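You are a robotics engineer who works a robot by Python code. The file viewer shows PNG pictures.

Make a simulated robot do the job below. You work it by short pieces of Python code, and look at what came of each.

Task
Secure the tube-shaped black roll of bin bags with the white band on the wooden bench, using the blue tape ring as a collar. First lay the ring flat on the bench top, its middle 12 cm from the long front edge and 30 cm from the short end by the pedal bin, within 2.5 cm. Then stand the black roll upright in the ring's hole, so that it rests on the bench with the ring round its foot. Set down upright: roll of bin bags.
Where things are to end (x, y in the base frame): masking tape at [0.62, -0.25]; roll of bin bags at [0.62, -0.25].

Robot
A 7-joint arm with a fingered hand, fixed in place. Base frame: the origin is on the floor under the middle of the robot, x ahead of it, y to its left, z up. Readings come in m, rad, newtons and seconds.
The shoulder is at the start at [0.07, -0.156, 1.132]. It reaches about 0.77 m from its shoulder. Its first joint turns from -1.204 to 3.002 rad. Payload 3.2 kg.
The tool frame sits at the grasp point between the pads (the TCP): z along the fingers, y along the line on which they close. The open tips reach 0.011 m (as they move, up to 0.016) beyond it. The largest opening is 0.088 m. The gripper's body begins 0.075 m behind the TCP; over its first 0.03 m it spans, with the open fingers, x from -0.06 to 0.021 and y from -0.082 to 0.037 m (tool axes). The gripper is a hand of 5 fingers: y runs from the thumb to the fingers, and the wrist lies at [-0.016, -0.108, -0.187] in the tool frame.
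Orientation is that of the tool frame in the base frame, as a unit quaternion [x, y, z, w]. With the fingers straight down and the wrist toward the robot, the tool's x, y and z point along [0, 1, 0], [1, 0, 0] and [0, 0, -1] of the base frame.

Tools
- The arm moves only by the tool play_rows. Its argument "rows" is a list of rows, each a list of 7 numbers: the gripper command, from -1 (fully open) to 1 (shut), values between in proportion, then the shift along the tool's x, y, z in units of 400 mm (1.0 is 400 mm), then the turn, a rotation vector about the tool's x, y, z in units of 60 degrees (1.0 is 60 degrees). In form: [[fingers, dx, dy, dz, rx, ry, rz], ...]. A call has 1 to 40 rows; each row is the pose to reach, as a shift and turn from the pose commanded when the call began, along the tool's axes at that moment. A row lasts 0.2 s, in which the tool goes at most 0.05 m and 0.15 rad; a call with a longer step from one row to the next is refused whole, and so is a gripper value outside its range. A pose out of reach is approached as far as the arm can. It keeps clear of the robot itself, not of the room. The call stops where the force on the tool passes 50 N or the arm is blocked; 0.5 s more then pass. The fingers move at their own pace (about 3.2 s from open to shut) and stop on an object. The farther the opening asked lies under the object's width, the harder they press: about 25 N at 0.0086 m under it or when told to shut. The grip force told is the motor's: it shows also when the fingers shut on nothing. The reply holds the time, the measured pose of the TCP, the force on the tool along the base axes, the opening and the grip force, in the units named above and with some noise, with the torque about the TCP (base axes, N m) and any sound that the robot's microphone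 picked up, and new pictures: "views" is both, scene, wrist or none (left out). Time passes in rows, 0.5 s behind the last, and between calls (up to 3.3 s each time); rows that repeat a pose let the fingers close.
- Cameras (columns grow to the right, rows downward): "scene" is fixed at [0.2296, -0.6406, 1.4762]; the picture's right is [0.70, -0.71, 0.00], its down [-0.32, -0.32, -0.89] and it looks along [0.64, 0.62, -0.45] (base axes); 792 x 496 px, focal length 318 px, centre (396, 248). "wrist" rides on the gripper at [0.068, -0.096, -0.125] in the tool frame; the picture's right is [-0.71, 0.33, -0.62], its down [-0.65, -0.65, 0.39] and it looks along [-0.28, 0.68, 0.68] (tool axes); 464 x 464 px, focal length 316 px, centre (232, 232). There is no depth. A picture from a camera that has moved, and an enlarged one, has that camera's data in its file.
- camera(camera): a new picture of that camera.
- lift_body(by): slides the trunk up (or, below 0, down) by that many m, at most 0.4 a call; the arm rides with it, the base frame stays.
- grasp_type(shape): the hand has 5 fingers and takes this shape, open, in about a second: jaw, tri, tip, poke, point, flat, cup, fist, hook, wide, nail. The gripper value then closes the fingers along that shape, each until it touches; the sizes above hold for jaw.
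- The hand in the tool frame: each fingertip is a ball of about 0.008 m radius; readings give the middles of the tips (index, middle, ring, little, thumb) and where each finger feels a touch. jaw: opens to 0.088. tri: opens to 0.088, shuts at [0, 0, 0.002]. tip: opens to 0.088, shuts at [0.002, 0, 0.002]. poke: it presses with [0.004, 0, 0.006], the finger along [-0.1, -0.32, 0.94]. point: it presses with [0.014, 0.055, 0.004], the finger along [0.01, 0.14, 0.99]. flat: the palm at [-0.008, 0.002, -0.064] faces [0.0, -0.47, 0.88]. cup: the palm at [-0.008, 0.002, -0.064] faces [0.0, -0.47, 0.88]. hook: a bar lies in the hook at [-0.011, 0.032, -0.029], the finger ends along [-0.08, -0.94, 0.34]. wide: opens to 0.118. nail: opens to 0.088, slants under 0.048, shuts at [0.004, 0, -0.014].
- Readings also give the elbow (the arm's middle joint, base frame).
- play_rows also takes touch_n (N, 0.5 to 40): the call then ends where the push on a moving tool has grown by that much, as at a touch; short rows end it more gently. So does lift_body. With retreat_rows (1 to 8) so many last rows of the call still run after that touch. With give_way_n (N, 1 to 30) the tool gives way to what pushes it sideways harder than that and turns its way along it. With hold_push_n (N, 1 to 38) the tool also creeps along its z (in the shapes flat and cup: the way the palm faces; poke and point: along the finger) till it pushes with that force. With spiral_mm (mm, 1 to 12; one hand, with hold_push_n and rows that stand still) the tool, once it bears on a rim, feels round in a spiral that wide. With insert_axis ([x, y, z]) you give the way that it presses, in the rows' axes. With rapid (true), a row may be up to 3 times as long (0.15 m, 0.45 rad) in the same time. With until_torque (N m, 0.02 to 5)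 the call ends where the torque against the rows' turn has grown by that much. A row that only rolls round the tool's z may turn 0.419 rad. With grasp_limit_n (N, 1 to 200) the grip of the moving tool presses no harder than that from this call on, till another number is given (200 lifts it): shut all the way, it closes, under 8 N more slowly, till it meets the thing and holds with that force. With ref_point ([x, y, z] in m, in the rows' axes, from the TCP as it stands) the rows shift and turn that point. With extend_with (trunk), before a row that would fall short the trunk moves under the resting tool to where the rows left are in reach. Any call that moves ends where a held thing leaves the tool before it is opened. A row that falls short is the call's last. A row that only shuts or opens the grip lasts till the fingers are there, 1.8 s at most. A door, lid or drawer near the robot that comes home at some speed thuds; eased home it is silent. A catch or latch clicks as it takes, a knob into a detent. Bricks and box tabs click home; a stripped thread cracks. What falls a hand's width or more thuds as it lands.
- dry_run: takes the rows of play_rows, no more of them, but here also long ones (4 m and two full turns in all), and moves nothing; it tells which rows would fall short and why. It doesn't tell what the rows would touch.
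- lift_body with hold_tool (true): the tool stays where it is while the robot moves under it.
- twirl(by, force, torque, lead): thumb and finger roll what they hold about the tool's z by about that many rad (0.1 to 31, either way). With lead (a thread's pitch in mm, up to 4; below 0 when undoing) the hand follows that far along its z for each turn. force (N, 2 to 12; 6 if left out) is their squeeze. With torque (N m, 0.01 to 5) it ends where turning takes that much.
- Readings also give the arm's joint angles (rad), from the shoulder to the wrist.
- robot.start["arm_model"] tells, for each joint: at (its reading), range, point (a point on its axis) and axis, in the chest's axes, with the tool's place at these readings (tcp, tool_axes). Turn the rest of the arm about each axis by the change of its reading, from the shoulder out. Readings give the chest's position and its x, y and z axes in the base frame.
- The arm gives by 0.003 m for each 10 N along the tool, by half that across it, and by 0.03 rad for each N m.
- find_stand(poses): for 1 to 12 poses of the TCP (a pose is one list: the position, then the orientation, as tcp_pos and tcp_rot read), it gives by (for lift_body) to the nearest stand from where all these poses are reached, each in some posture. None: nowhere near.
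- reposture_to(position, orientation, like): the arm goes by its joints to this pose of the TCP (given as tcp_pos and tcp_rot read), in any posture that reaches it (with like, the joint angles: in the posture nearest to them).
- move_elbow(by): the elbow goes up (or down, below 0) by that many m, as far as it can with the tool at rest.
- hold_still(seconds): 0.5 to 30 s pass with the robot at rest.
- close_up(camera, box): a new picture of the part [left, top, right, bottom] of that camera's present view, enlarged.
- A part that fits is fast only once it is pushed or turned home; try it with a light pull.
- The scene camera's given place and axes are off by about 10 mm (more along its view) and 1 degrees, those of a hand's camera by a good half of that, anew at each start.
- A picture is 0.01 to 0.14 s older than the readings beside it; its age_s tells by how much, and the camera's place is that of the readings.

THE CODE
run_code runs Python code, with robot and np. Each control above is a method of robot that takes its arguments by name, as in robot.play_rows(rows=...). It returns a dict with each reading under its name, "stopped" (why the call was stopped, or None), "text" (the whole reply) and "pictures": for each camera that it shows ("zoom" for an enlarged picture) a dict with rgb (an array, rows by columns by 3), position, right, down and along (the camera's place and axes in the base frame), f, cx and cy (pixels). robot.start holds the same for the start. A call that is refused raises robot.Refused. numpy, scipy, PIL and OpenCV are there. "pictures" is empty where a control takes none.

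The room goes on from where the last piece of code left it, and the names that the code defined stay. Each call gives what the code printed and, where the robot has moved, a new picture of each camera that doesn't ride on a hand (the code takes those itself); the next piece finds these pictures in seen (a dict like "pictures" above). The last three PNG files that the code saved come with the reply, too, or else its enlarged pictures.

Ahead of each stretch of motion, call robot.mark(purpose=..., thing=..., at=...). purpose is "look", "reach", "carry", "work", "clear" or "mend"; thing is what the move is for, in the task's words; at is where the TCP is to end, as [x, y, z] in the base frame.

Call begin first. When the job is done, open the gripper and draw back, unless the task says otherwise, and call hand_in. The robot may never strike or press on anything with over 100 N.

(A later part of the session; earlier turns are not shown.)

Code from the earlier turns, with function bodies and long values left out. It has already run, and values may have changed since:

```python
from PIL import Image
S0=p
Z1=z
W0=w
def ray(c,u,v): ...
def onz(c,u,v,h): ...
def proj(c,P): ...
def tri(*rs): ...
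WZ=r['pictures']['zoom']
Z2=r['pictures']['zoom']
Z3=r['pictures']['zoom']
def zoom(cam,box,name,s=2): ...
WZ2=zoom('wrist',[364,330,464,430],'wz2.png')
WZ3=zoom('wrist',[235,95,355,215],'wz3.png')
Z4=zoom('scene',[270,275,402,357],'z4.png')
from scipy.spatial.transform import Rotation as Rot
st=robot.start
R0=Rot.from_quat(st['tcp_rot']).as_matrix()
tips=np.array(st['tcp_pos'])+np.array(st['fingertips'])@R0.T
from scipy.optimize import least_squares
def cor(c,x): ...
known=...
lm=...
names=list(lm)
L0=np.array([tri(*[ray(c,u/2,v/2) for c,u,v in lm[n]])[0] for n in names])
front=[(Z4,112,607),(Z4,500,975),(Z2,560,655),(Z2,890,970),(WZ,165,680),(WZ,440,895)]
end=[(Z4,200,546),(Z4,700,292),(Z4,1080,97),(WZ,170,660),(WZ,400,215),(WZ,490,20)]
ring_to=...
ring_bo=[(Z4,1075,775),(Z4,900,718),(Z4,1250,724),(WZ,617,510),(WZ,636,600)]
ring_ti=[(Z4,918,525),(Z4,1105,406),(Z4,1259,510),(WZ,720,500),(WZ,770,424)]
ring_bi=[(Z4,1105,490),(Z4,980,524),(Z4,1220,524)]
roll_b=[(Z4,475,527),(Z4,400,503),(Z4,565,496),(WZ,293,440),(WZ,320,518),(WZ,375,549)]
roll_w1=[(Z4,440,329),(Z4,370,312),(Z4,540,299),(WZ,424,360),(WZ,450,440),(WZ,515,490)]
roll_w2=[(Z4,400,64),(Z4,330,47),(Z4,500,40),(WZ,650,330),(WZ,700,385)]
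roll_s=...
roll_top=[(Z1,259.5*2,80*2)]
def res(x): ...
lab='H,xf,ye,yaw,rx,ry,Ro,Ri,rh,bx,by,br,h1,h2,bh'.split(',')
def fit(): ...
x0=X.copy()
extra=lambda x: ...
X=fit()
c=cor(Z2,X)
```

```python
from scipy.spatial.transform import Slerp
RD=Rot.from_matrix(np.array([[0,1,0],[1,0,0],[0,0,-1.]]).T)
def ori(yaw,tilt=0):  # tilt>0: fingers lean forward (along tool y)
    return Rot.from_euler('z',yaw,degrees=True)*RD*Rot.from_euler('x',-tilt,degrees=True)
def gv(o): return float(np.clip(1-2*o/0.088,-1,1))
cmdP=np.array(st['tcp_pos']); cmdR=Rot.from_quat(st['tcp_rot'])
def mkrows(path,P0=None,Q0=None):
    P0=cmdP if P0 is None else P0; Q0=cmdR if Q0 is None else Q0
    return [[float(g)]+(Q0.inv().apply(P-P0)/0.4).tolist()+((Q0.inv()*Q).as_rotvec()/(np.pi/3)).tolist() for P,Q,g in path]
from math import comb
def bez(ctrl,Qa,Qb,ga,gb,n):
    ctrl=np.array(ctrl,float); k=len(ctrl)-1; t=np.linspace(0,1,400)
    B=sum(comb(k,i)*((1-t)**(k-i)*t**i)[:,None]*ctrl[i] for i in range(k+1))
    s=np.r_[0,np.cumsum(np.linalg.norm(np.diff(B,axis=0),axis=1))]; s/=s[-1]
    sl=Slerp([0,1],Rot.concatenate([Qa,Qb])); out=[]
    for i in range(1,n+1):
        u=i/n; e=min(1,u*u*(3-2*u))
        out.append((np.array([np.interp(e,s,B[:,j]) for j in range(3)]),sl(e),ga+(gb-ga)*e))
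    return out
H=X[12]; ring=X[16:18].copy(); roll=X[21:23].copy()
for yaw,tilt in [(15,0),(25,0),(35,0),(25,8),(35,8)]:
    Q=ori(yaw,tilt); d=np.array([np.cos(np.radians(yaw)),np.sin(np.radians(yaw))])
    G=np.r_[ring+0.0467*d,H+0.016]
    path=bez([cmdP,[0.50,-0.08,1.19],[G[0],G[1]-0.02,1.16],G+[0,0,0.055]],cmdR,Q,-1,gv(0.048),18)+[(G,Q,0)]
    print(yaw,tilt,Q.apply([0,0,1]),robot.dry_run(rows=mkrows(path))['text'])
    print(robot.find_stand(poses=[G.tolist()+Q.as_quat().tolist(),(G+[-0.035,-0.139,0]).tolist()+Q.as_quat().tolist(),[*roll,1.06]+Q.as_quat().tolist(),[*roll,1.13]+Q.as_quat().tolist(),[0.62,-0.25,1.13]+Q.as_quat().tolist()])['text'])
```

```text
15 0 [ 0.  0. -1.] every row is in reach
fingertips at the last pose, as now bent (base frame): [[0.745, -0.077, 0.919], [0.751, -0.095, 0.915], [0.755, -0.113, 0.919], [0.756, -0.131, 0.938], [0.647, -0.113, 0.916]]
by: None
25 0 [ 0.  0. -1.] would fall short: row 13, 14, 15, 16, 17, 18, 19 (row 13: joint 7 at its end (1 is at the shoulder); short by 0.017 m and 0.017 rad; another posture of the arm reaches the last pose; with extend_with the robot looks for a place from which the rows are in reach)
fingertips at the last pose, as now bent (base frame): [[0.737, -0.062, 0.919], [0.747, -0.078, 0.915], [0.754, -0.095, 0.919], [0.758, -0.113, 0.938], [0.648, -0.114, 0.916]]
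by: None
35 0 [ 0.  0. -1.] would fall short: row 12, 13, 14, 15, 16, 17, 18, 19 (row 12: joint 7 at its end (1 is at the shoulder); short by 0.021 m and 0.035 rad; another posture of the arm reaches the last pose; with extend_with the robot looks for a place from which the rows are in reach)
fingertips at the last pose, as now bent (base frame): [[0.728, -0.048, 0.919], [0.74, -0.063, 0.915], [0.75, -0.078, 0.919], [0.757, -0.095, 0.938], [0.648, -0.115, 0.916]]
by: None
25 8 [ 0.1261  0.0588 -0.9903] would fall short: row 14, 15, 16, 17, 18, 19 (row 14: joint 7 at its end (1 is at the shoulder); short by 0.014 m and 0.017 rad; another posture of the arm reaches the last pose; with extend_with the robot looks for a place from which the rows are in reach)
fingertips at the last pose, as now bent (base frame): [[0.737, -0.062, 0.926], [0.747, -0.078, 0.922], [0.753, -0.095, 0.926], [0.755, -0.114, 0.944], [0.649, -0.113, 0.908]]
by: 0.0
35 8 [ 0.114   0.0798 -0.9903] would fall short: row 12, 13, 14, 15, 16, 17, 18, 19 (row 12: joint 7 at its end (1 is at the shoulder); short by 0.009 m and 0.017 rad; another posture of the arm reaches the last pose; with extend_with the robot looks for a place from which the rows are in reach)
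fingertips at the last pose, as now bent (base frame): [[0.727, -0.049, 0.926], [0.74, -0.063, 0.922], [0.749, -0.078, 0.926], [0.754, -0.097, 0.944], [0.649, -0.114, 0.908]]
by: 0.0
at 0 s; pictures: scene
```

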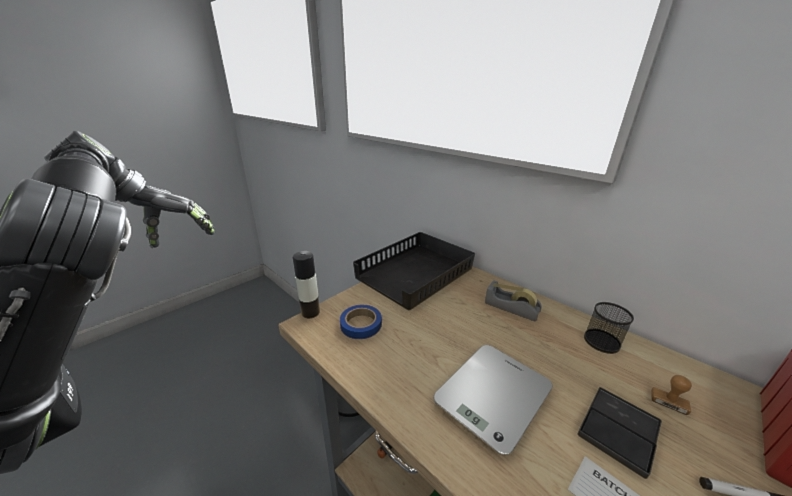

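```python
am=st['arm_model']; chest=np.array(st['chest position'])
def fk(q):
    Rm=np.eye(3); t=np.zeros(3); pts=[]
    for i in range(7):
        pnt=np.array(am['point'][i]); ax=np.array(am['axis'][i]); ax/=np.linalg.norm(ax)
        pts.append(Rm@pnt+t+chest)
        Ri=Rot.from_rotvec(ax*(q[i]-am['at'][i])).as_matrix()
        t=Rm@(pnt-Ri@pnt)+t; Rm=Rm@Ri
    return Rm@np.array(am['tcp'])+t+chest, Rm@np.array(am['tool_axes']).T, np.array(pts)
rg=np.array(am['range'])
def ik(P,Q,q0):
    f=lambda q:(lambda a:np.r_[(a[0]-P)*100,(Rot.from_matrix(a[1])*Q.inv()).as_rotvec()*30,(q-q0)*0.05])(fk(q))
    s=least_squares(f,np.clip(q0,rg[:,0]+1e-3,rg[:,1]-1e-3),bounds=(rg[:,0],rg[:,1])); return s.x,np.linalg.norm(s.fun[:3])/100
T=np.array([0.62,-0.25])
def dirv(y): return np.array([np.cos(np.radians(y)),np.sin(np.radians(y))])
for y1,side,y2,y3,t3,y4 in [(10,1,-15,0,0,-20),(5,1,-15,10,0,-20),(10,1,-10,10,8,-20),(10,1,-10,15,0,-10)]:
    G=np.r_[ring+side*0.0467*dirv(y1),H+0.016]; Pl=np.r_[T+side*0.0467*dirv(y2),H+0.016]
    path=bez([cmdP,[0.50,-0.08,1.19],[G[0],G[1]-0.02,1.16],G+[0,0,0.055]],cmdR,ori(y1),-1,gv(0.048),10)
    key=[(G,ori(y1),0),(G+[0,0,0.03],ori(y1),0),(Pl+[0,0,0.03],ori(y2),0),(Pl,ori(y2),0),(Pl+[0,0,0.06],ori(y2),0),(np.array([0.58,-0.15,1.11]),ori((y2+y3)/2,t3),0),(np.r_[roll,1.13],ori(y3,t3),0),(np.r_[roll,1.06],ori(y3,t3),0),(np.r_[roll,1.11],ori(y3,t3),0),(np.r_[(roll+T)/2,1.115],ori((y3+y4)/2,t3),0),(np.r_[T,1.11],ori(y4,t3),0),(np.r_[T,1.06],ori(y4,t3),0),(np.r_[T,1.13],ori(y4,t3),0)]
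    path+=key
    print(y1,side,y2,y3,t3,y4,robot.dry_run(rows=mkrows(path))['text'].split('\n')[0])
    q=np.array(am['at'])
    for i,(P,Q,g) in enumerate(path):
        q,e=ik(P,Q,q)
        if i>=9 and y4==-10 : print(i+1,P,q.round(2),round(e,4),fk(q)[2][3].round(2))
```

```text
10 1 -15 0 0 -20 every row is in reach
5 1 -15 10 0 -20 every row is in reach
10 1 -10 10 8 -20 every row is in reach
10 1 -10 15 0 -10 every row is in reach
10 [ 0.7006 -0.1033  0.9724] [ 1.77  0.4   1.24  0.83  1.71  0.88 -2.86] 0.0 [ 0.31 -0.23  1.17]
11 [ 0.7006 -0.1033  0.9174] [ 1.68  0.39  1.21  0.83  1.68  0.78 -2.84] 0.0 [ 0.31 -0.23  1.15]
12 [ 0.7006 -0.1033  0.9474] [ 1.73  0.4   1.22  0.83  1.7   0.83 -2.85] 0.0 [ 0.31 -0.23  1.16]
13 [ 0.666  -0.2581  0.9474] [ 1.85  0.78  1.1   1.13  1.51  0.85 -2.53] 0.0 [ 0.26 -0.31  1.17]
14 [ 0.666  -0.2581  0.9174] [ 1.8   0.77  1.08  1.12  1.49  0.79 -2.5 ] 0.0 [ 0.26 -0.31  1.16]
15 [ 0.666  -0.2581  0.9774] [ 1.9   0.78  1.12  1.12  1.54  0.92 -2.56] 0.0 [ 0.26 -0.31  1.18]
16 [ 0.58 -0.15  1.11] [ 2.21  0.87  1.24  1.55  1.6   1.22 -2.51] 0.0 [ 0.22 -0.33  1.23]
17 [0.5859 0.0255 1.13  ] [ 2.14  0.4   1.35  1.29  1.69  1.2  -2.49] 0.0 [ 0.28 -0.23  1.26]
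18 [0.5859 0.0255 1.06  ] [ 2.06  0.46  1.27  1.44  1.59  1.07 -2.38] 0.0 [ 0.28 -0.24  1.24]
19 [0.5859 0.0255 1.11  ] [ 2.12  0.43  1.33  1.34  1.66  1.16 -2.46] 0.0 [ 0.28 -0.23  1.25]
20 [ 0.6029 -0.1122  1.115 ] [ 2.17  0.7   1.26  1.4   1.61  1.21 -2.48] 0.0 [ 0.25 -0.3   1.24]
21 [ 0.62 -0.25  1.11] [ 2.16  0.86  1.21  1.26  1.57  1.22 -2.58] 0.0 [ 0.23 -0.33  1.23]
22 [ 0.62 -0.25  1.06] [ 2.11  0.92  1.16  1.36  1.51  1.13 -2.51] 0.0 [ 0.22 -0.34  1.21]
23 [ 0.62 -0.25  1.13] [ 2.18  0.83  1.22  1.21  1.59  1.26 -2.61] 0.0 [ 0.23 -0.32  1.23]
at 0 s; pictures: scene
```

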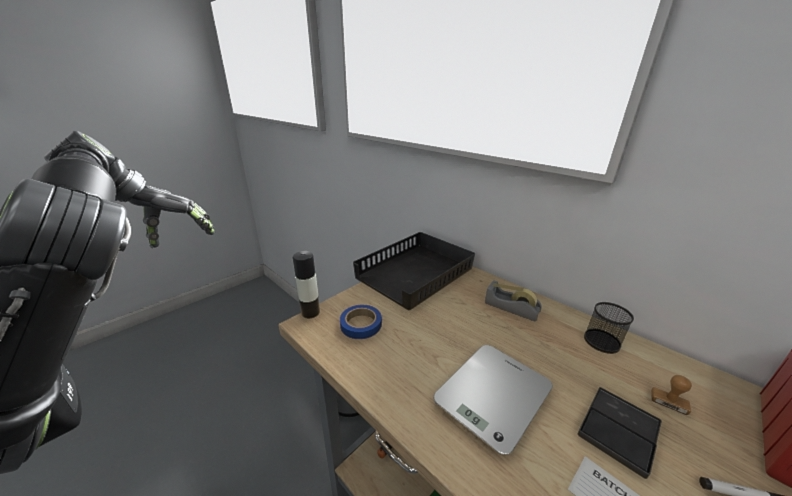

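```python
def play(path,**kw):
    global cmdP,cmdR,last
    r=robot.play_rows(rows=mkrows(path),**kw); last=r
    if r['stopped']: cmdP=np.array(r['tcp_pos']); cmdR=Rot.from_quat(r['tcp_rot'])
    else: cmdP=np.array(path[-1][0]); cmdR=path[-1][1]
    print(r['text']); print('stopped',r['stopped'],'cmd',cmdP); return r
y1=12
G=np.r_[ring+0.0467*dirv(y1),H+0.017]
path=bez([cmdP,[0.50,-0.08,1.19],[G[0],G[1]-0.02,1.16],G+[0,0,0.055]],cmdR,ori(y1),-1,gv(0.046),17)
print(robot.dry_run(rows=mkrows(path+[(G,ori(y1),0)]))['text'])
robot.mark(purpose='reach',thing='blue tape ring',at=G.tolist())
print(robot.grasp_type(shape='tri')['text'])
r=play(path,views='wrist')
def tagw(c,r): c['kind']='w'; c['R']=Rot.from_quat(r['tcp_rot']).as_matrix(); return c
def tags(c): c['kind']='s'; return c
def tipsw(r): return np.array(r['tcp_pos'])+Rot.from_quat(r['tcp_rot']).apply(np.array(r['fingertips']))
from PIL import ImageDraw
def circ(c,R,z): a=np.linspace(0,2*np.pi,48); return np.c_[c[0]+R*np.cos(a),c[1]+R*np.sin(a),np.full(48,z)]
def overlay(c,pts,name,s=2):
    im=Image.fromarray(c['rgb']); im=im.resize((im.width*s,im.height*s),Image.LANCZOS); d=ImageDraw.Draw(im)
    for u,v in proj(cor(c,X),np.vstack(pts))*s: d.ellipse([u-2,v-2,u+2,v+2],fill=(255,0,0))
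    im.save(name)
r1=r; W1=tagw(r['pictures']['wrist'],r)
Z5=tags(zoom('scene',[310,255,442,345],'z5.png'))
pts=[circ(ring,X[18],H+X[20]),circ(ring,X[19],H+X[20]),tipsw(r)]
overlay(W1,pts,'w1.png'); overlay(Z5,pts,'z5.png')
```

```text
every row is in reach
fingertips at the last pose, as now bent (base frame): [[0.746, -0.082, 0.92], [0.752, -0.1, 0.916], [0.755, -0.118, 0.92], [0.755, -0.137, 0.939], [0.647, -0.112, 0.917]]
time_s: 0.9
tcp_pos: [0.3667, 0.1426, 1.1781]
tcp_rot: [0.707, 0.707, 0.0, 0.0]
force: [-0.5, -0.4, -0.3]
wrist_torque: [-0.03, -0.02, -0.02]
opening: 0.088
grip_force: 0.0
shape: tri
fingertips: [[0.0095, 0.05, -0.0011], [-0.0094, 0.052, 0.0029], [-0.0271, -0.0038, -0.0447], [-0.0433, -0.0068, -0.0487], [-0.0006, -0.0535, 0.0016]]
joint angles: [2.557, 0.178, 1.487, 1.679, 1.902, 1.515, -1.663]
elbow: [0.2119, -0.1708, 1.3375]
trunk travel left (down, up): [-0.757, 0.083]
chest position: [0.0011, -0.0004, 1.1312]
chest axes: [[1.0, 0.0, -0.0003], [0.0, 1.0, 0.0003], [0.0003, -0.0003, 1.0]]
time_s: 5.5
tcp_pos: [0.6997, -0.1019, 0.9715]
tcp_rot: [0.63, 0.776, 0.0, 0.001]
force: [-0.6, 0.6, 0.1]
wrist_torque: [0.03, -0.01, 0.01]
opening: 0.047
grip_force: 0.2
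shape: tri
fingertips: [[0.0094, 0.0311, 0.003], [-0.0098, 0.0308, 0.0029], [-0.0286, -0.0044, -0.0467], [-0.0427, -0.0069, -0.0514], [-0.0008, -0.0322, 0.0026]]
joint angles: [1.766, 0.407, 1.25, 0.838, 1.719, 0.878, -2.899]
elbow: [0.3044, -0.2312, 1.1685]
joints allow a turn about the tool's z of: [0.873, 0.0]
trunk travel left (down, up): [-0.757, 0.083]
chest position: [0.0015, -0.0011, 1.1317]
chest axes: [[1.0, 0.0, -0.0013], [0.0, 1.0, 0.001], [0.0013, -0.001, 1.0]]
stopped None cmd [ 0.7003 -0.1017  0.9734]
at 6 s; pictures: scene, w1.png, z5.png
```

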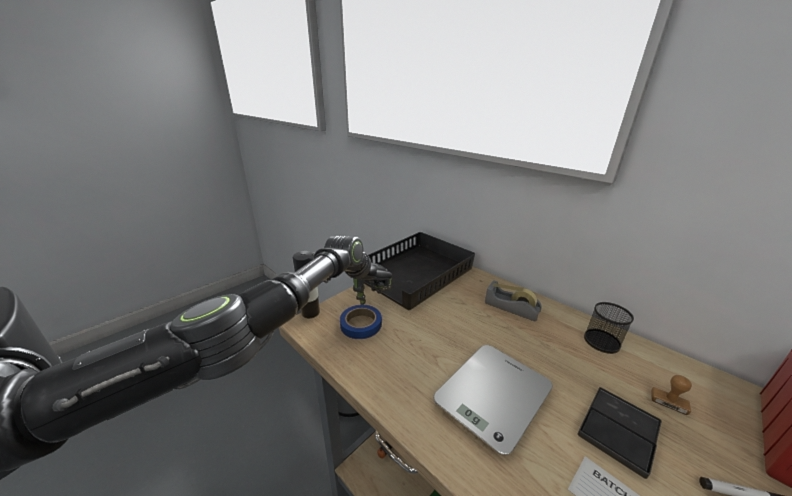

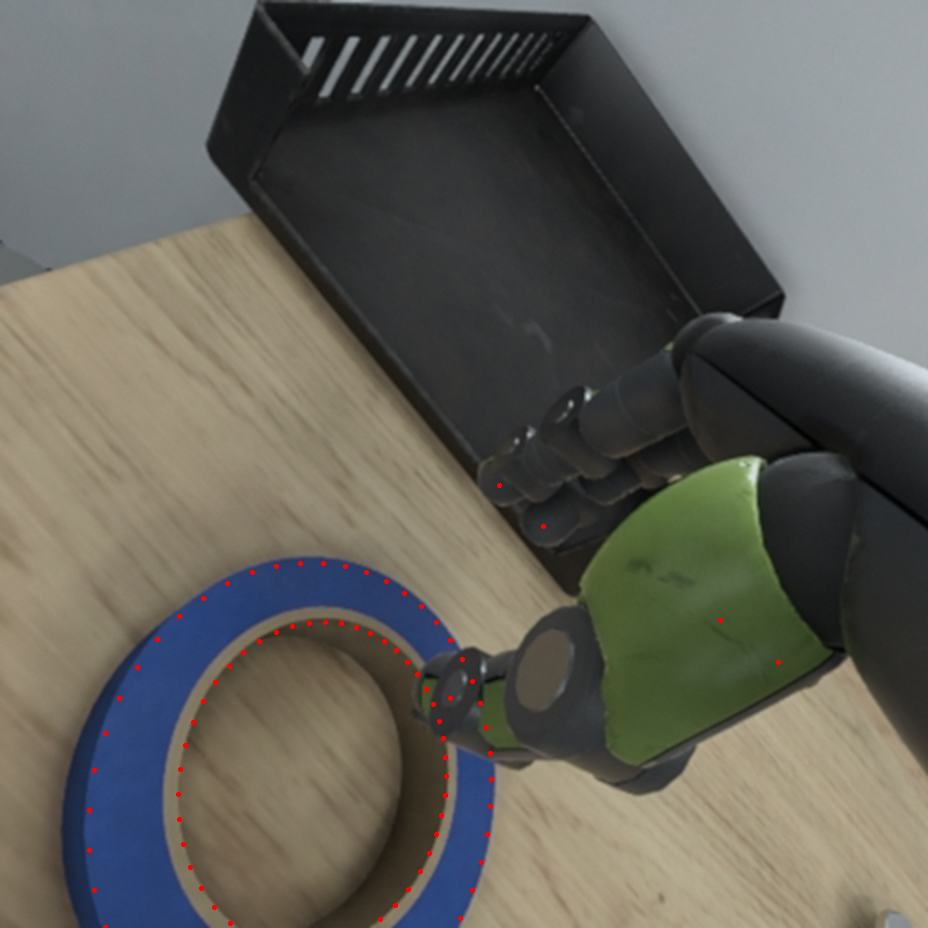

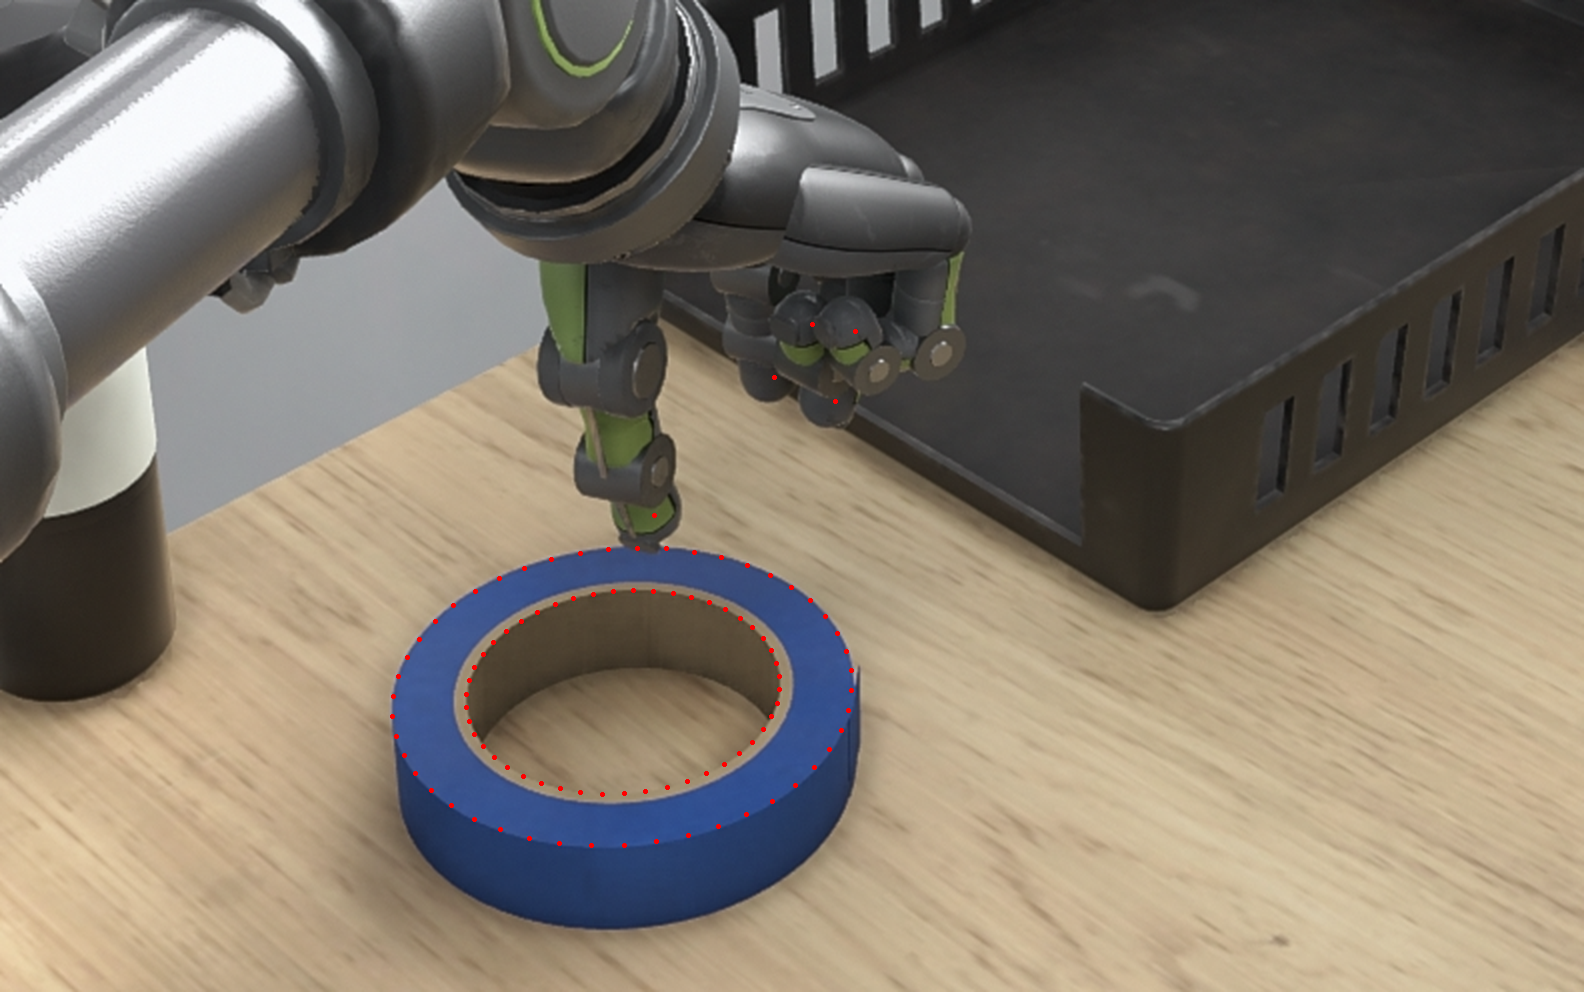

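```python
t1=tipsw(r1)
known+=[(Z5,767,376,t1[0]),(Z5,827,400,t1[1]),(Z5,800,317,t1[2]),(Z5,846,323,t1[3]),(Z5,650,512,t1[4]),(W1,503,483,t1[0]),(W1,548,522,t1[1])]
ring_to+=[(W1,310,556),(W1,495,790),(W1,200,592),(W1,82,830),(W1,420,600),(W1,474,900)]
ring_ti+=[(W1,320,619),(W1,178,795),(W1,448,780),(W1,410,895)]
ring_bi+=[(W1,401,770),(W1,370,672),(W1,365,878)]
ring_bo+=[(W1,62,830)]
end+=[(W1,10,284),(W1,240,214)]
lm['tr1'].append((W1,590,15)); lm['tr3'].append((W1,308,72))
lm['knot']=[(W1,661,898),(Z5,1280,940)]
names=list(lm); x0=np.r_[X,onz(cor(Z5,X),640,470,H)]
ex0=extra
extra=lambda x:ex0(x)+[(x[27:].reshape(-1,3)[names.index('knot')][2]-x[12])/0.0005]
X=fit()
H=X[12]; ring=X[16:18].copy(); roll=X[21:23].copy()
```

```text
cost 19.468432116162887 218 max 1.8735404831654954 8
[ 0.0059 -0.005   0.0038 -0.0081 -0.0052 -0.0041  0.0024  0.0019  0.0094 -0.0023  0.0093 -0.0045]
{'H': (0.9005, 0.001), 'xf': (0.499, 0.0013), 'ye': (0.0474, 0.0013), 'yaw': (0.0083, 0.0039), 'rx': (0.656, 0.0008), 'ry': (-0.1119, 0.0007), 'Ro': (0.0558, 0.0003), 'Ri': (0.038, 0.0003), 'rh': (0.0243, 0.0004), 'bx': (0.5867, 0.0008), 'by': (0.0251, 0.0008), 'br': (0.0258, 0.0003), 'h1': (0.0589, 0.0006), 'h2': (0.1291, 0.0006), 'bh': (0.1902, 0.0013)}
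at 6 s; pictures: none, as the robot has not moved
```

```python
G=np.r_[ring+0.0467*dirv(y1)+[0.0005,0],H+0.0175]
robot.mark(purpose='reach',thing='blue tape ring',at=G.tolist())
path=bez([cmdP,G],cmdR,ori(y1),gv(0.046),gv(0.034),6)+[(G,ori(y1),1)]
r=play(path,views='wrist',grasp_limit_n=20)
r2=r; W2=tagw(r['pictures']['wrist'],r)
Z6=tags(zoom('scene',[310,265,442,355],'z6.png'))
pts=[circ(ring,X[18],H+X[20]),circ(ring,X[19],H+X[20]),tipsw(r)]
overlay(W2,pts,'w2.png'); overlay(Z6,pts,'z6.png')
```

```text
time_s: 8.8
tcp_pos: [0.7012, -0.1017, 0.9193]
tcp_rot: [0.63, 0.776, 0.001, 0.001]
force: [0.3, 0.1, 0.5]
wrist_torque: [0.0, -0.04, 0.02]
opening: 0.0175
grip_force: 20.0
shape: tri
fingertips: [[0.0088, 0.0209, 0.0024], [-0.0102, 0.0158, 0.0027], [-0.0282, -0.0037, -0.0515], [-0.0409, -0.0067, -0.056], [0.0012, -0.0088, 0.0009]]
touch: [[0.0078, 0.0163, 0.0034], [-0.0091, 0.0117, 0.0031], -, -, [-0.0005, -0.0026, 0.0006]]
joint angles: [1.674, 0.4, 1.223, 0.831, 1.689, 0.777, -2.88]
elbow: [0.309, -0.2279, 1.1457]
joints allow a turn about the tool's z of: [0.873, 0.0]
trunk travel left (down, up): [-0.757, 0.083]
chest position: [0.0017, -0.0011, 1.1317]
chest axes: [[1.0, 0.0, -0.0014], [0.0, 1.0, 0.001], [0.0014, -0.001, 1.0]]
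stopped None cmd [ 0.7021 -0.1022  0.918 ]
at 9 s; pictures: scene, w2.png, z6.png
```

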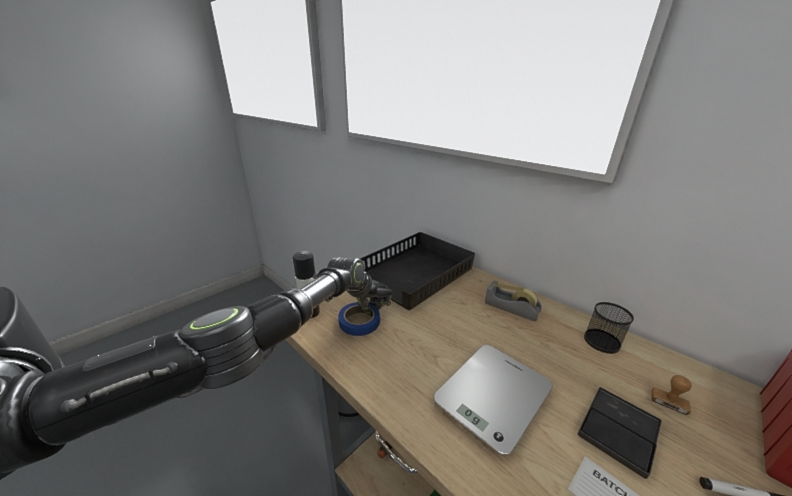

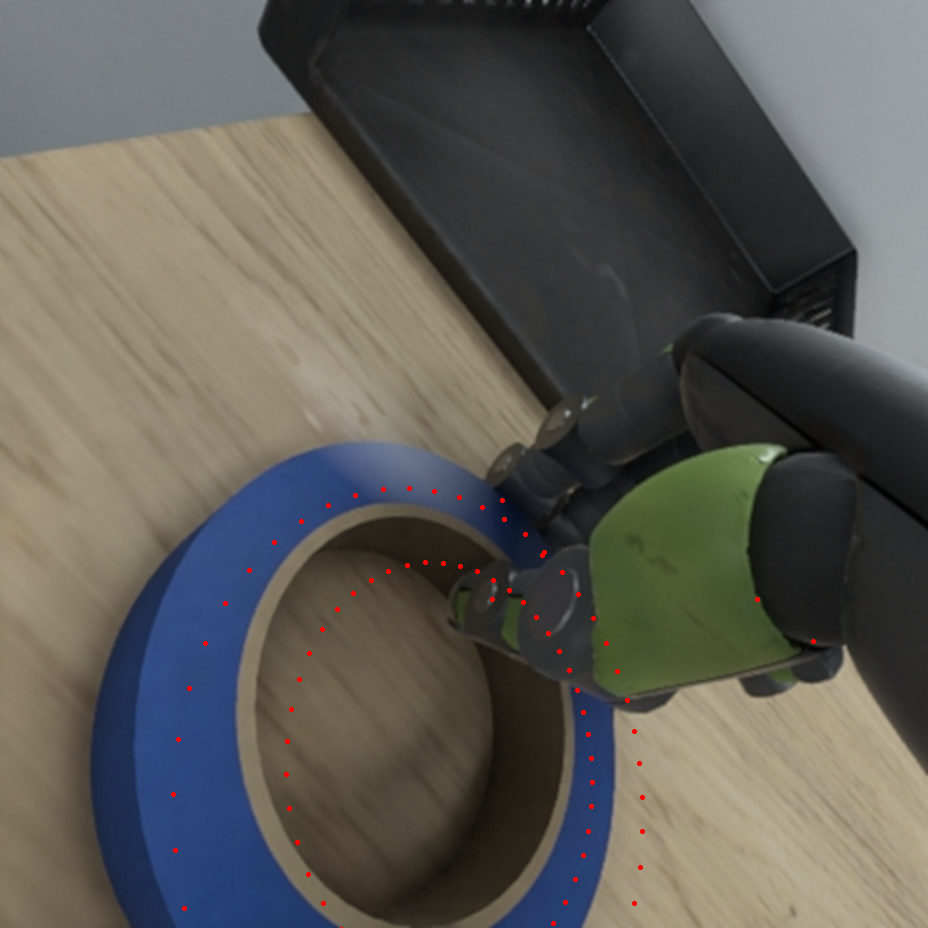

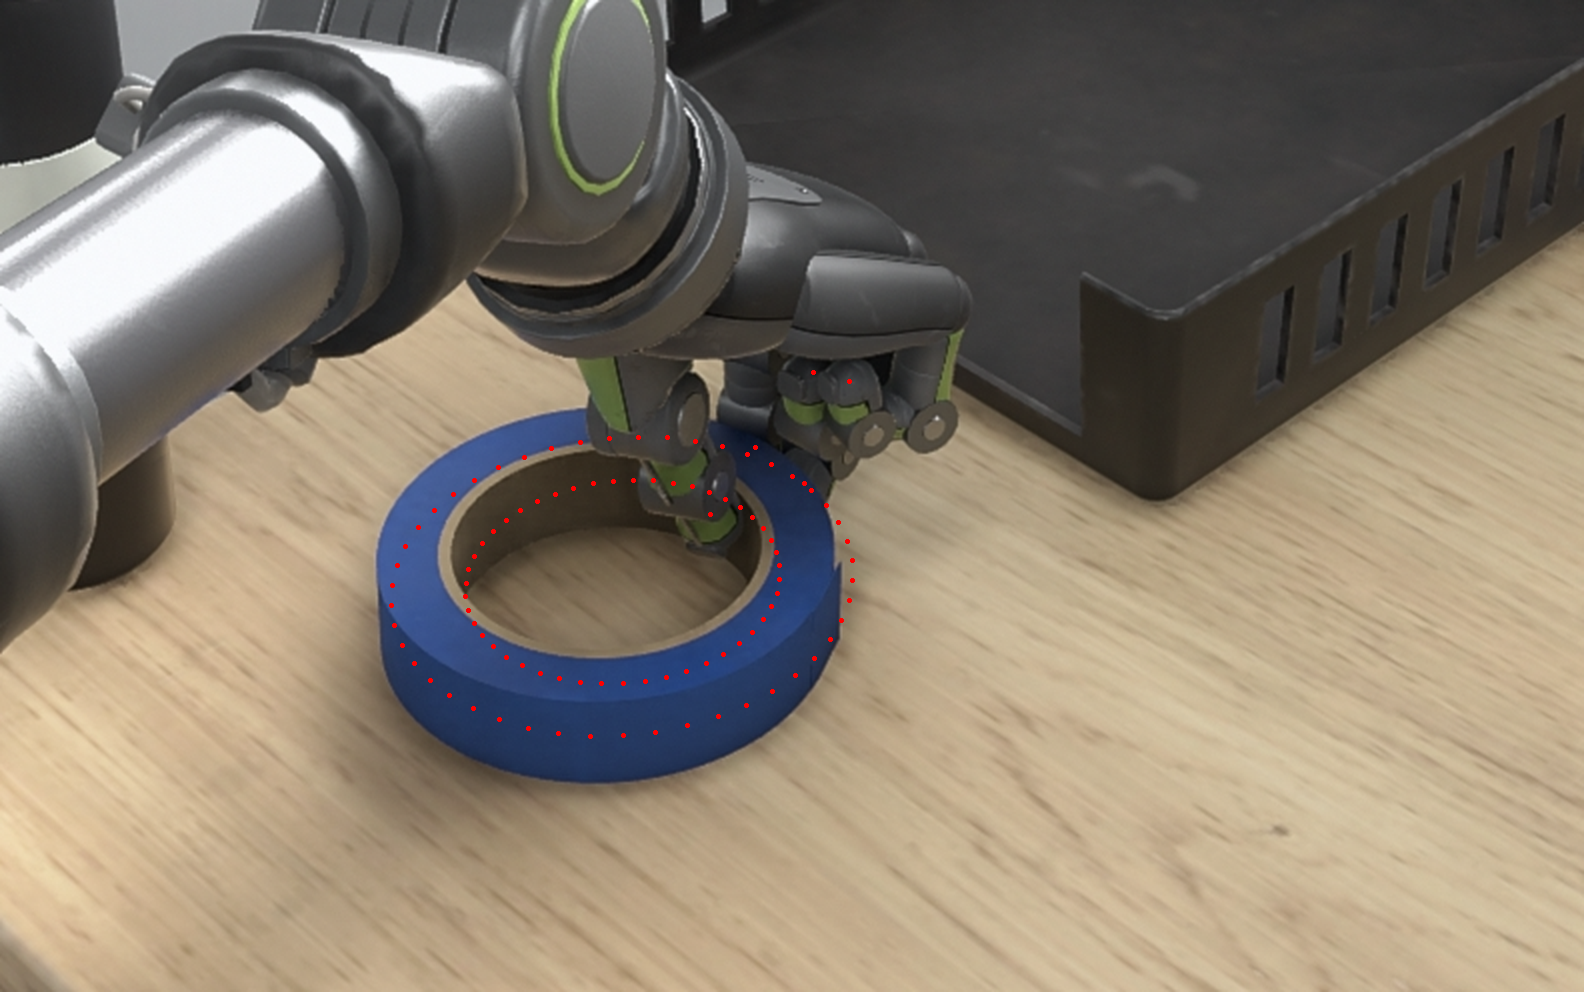

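```python
def fitring(obs,c0):
    def f(p):
        n=np.array([p[3],p[4],1]); n/=np.linalg.norm(n); out=[]
        for k,c,u,v in obs:
            R={'o':X[18],'i':X[19]}[k[1]]; h={'t':X[20],'b':0}[k[0]]
            o,d=ray(cor(c,X),u/2,v/2); C=p[:3]+n*h
            P=o+d*((C-o)@n)/(d@n); out.append(np.linalg.norm(P-C)-R)
        return np.array(out)*1000
    s=least_squares(f,np.r_[c0,0,0]); print(s.x,s.fun.round(1)); return s.x
obs=[('to',Z6,377,560),('to',Z6,600,701),('to',Z6,834,540),('to',Z6,560,411),('to',Z6,450,667),('to',Z6,750,652),('ti',Z6,451,553),('ti',Z6,570,452),('bo',Z6,600,783),('bi',Z6,610,527),
('to',W2,370,441),('to',W2,135,750),('to',W2,615,740),('to',W2,250,487),('ti',W2,255,710),('ti',W2,395,516),('ti',W2,565,740),('bi',W2,492,725),('bi',W2,350,549),('bo',W2,91,770)]
pr=fitring(obs,np.r_[ring,H+0.005])
Qm=Rot.from_quat(r2['tcp_rot']); c_t=Qm.inv().apply(pr[:3]-r2['tcp_pos']); n=np.r_[pr[3:],1]; n/=np.linalg.norm(n); n_t=Qm.inv().apply(n)
print(c_t,n_t,np.degrees(np.arccos(n[2])))
print('target by edges',X[13:15]+0.12*dirv(np.degrees(X[15]))+0.3*dirv(np.degrees(X[15])-90))
```

```text
[ 0.6584 -0.0996  0.9018  0.0277 -0.0225] [-1.4  0.3  1.3  0.6 -0.5 -2.1 -1.4  0.7  0.8 -0.1 -0.4  0.9  0.2 -0.8  0.6 -0.7 -0.3 -1.1 -0.7  0.8]
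[ 0.0109 -0.0415  0.0174] [-0.028   0.0253 -0.9993] 2.045246422176489
target by edges [ 0.6214 -0.2516]
at 9 s; pictures: none, as the robot has not moved
```

```python
T=np.array([0.6205,-0.2505]); y2=-3
Q2=ori(y2); Pl=np.r_[T-Q2.apply(c_t)[:2],G[2]]
robot.mark(purpose='carry',thing='blue tape ring',at=Pl.tolist())
path=bez([cmdP,cmdP+[0,0,0.055],Pl+[0,0,0.06],Pl+[0,0,0.014]],cmdR,Q2,1,1,12)
r=play(path,views='wrist')
r3=r; W3=tagw(r['pictures']['wrist'],r)
Z7=tags(zoom('scene',[330,305,462,395],'z7.png'))
def heldring(r):
    Qm=Rot.from_quat(r['tcp_rot']); c=np.array(r['tcp_pos'])+Qm.apply(c_t); n=Qm.apply(n_t)
    A=Rot.align_vectors([n],[[0,0,1]])[0]
    return [c+A.apply(circ([0,0],R,h)) for R,h in[(X[18],X[20]),(X[19],X[20]),(X[18],0)]]
overlay(W3,heldring(r),'w3.png'); overlay(Z7,heldring(r),'z7.png')
```

```text
time_s: 11.4
tcp_pos: [0.6582, -0.2629, 0.9362]
tcp_rot: [0.724, 0.689, 0.002, -0.002]
force: [1.0, -0.5, 1.2]
wrist_torque: [0.03, 0.01, -0.03]
opening: 0.0055
grip_force: 0.1
shape: tri
fingertips: [[0.0092, 0.0167, 0.0025], [-0.0094, 0.009, 0.0034], [-0.0274, -0.0048, -0.0481], [-0.0422, -0.0065, -0.0537], [0.0007, -0.0038, 0.002]]
touch: [-, -, -, -, [0.0028, -0.0082, 0.0105]]
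joint angles: [1.824, 0.836, 1.121, 1.154, 1.58, 0.798, -2.712]
elbow: [0.254, -0.3247, 1.1667]
joints allow a turn about the tool's z of: [1.222, 0.0]
trunk travel left (down, up): [-0.757, 0.083]
chest position: [-0.0, -0.0014, 1.1321]
chest axes: [[1.0, 0.0, -0.001], [0.0, 1.0, 0.0015], [0.001, -0.0015, 1.0]]
stopped in row 12: the held thing left the tool; the commanded pose is now the measured one
stopped stopped in row 12: the held thing left the tool; the commanded pose is now the measured one cmd [ 0.6582 -0.2629  0.9362]
at 11 s; pictures: scene, w3.png, z7.png
```

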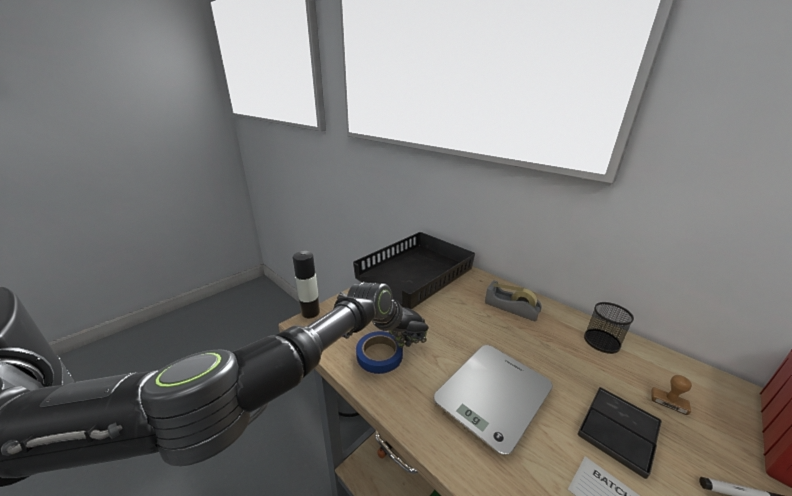

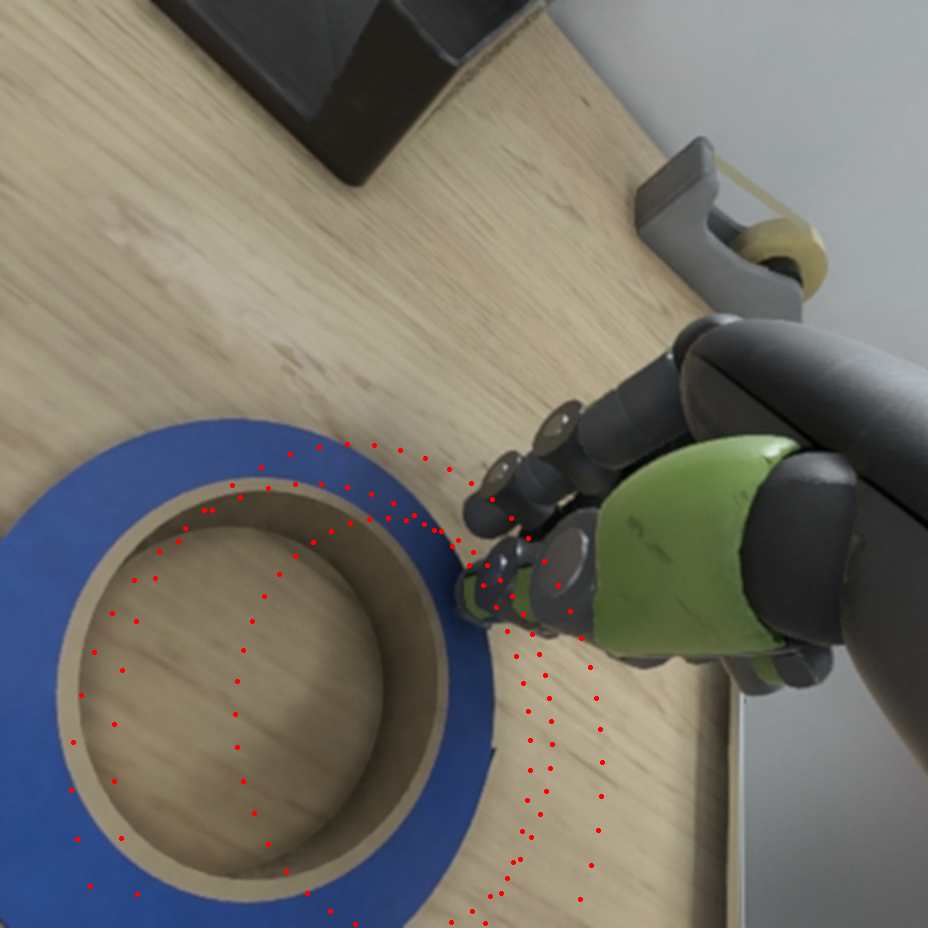

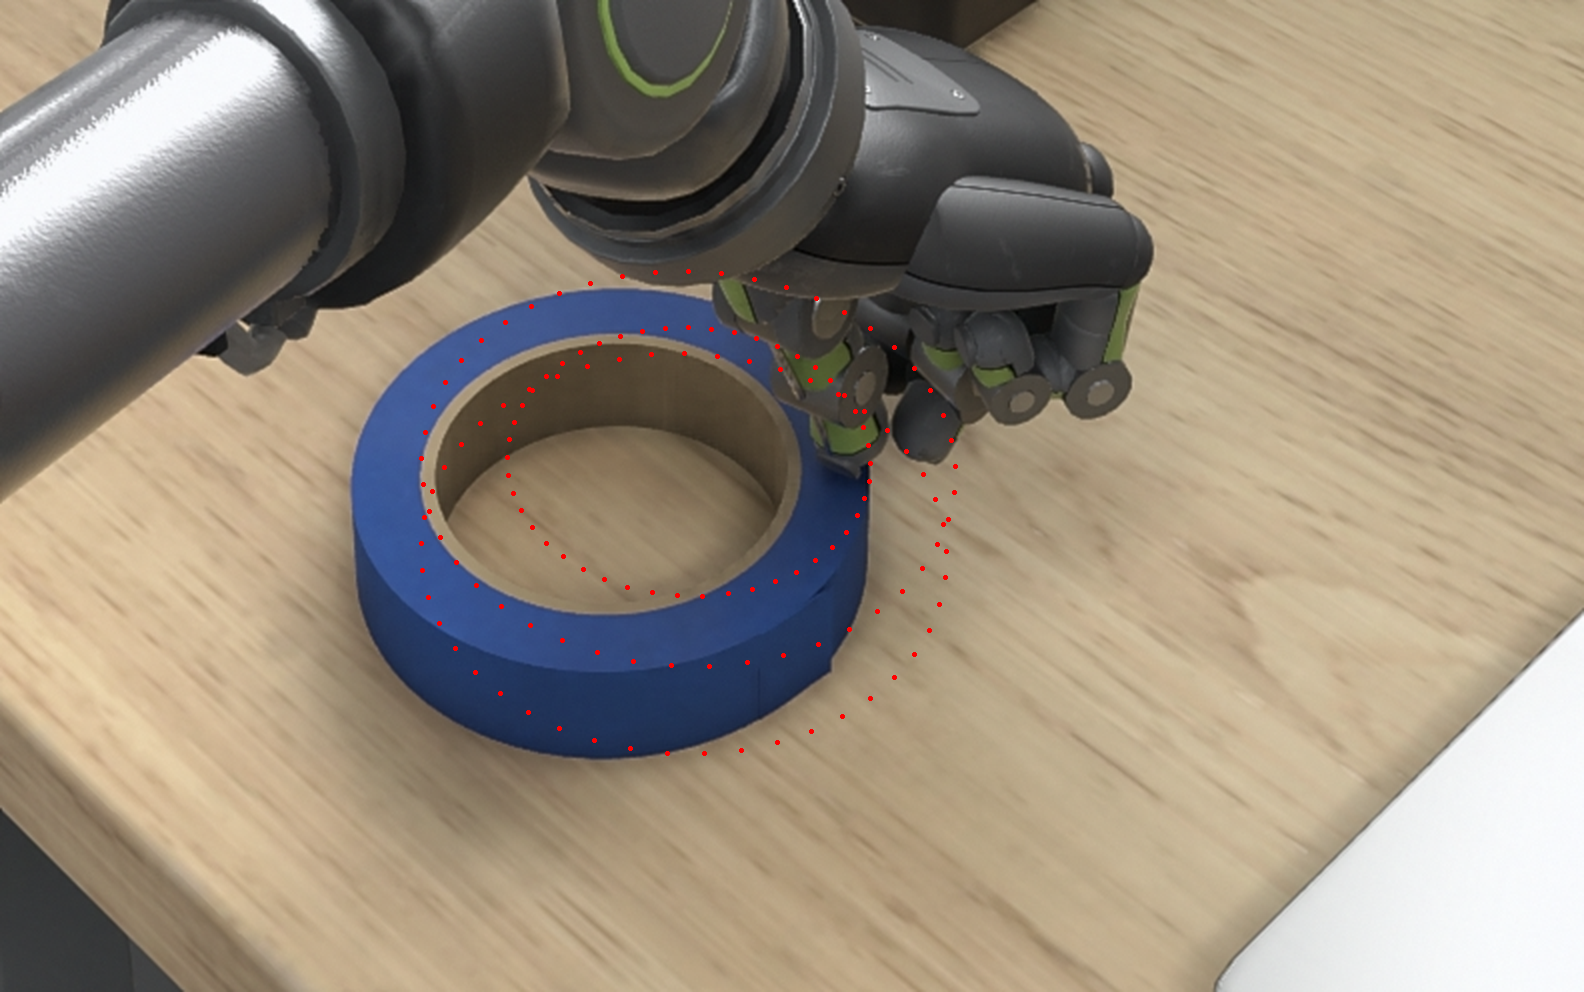

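```python
obs=[('to',Z7,351,490),('to',Z7,620,288),('to',Z7,610,672),('to',Z7,440,622),('ti',Z7,435,480),('ti',Z7,620,343),('ti',Z7,786,470),('bo',Z7,605,758),('bi',Z7,615,426),
('to',W3,230,418),('to',W3,495,700),('ti',W3,79,700),('ti',W3,255,490),('ti',W3,437,680),('ti',W3,250,879),('bi',W3,383,700),('bi',W3,230,527)]
pr=fitring(obs,np.r_[T,H])
print(pr[:2]-[0.62,-0.25],np.linalg.norm(pr[:2]-[0.62,-0.25])); print(tipsw(r3))
pts=[circ(pr[:2],X[18],H+X[20]),circ(pr[:2],X[19],H+X[20]),tipsw(r3)]
overlay(W3,pts,'w3.png'); overlay(Z7,pts,'z7.png')
```

```text
[ 0.6165 -0.2281  0.9011  0.0075 -0.0062] [ 0.2  0.2  0.5 -0.8  0.1 -0.  -0.7  0.5 -0.5  0.5  0.5 -0.   0.3 -0.1 -0.2 -0.  -0.1]
[-0.0035  0.0219] 0.022208081271875273
[[ 0.6753 -0.2545  0.9337]
 [ 0.6667 -0.2727  0.9327]
 [ 0.652  -0.2903  0.9841]
 [ 0.6496 -0.305   0.9897]
 [ 0.6544 -0.262   0.9342]]
at 11 s; pictures: w3.png, z7.png
```

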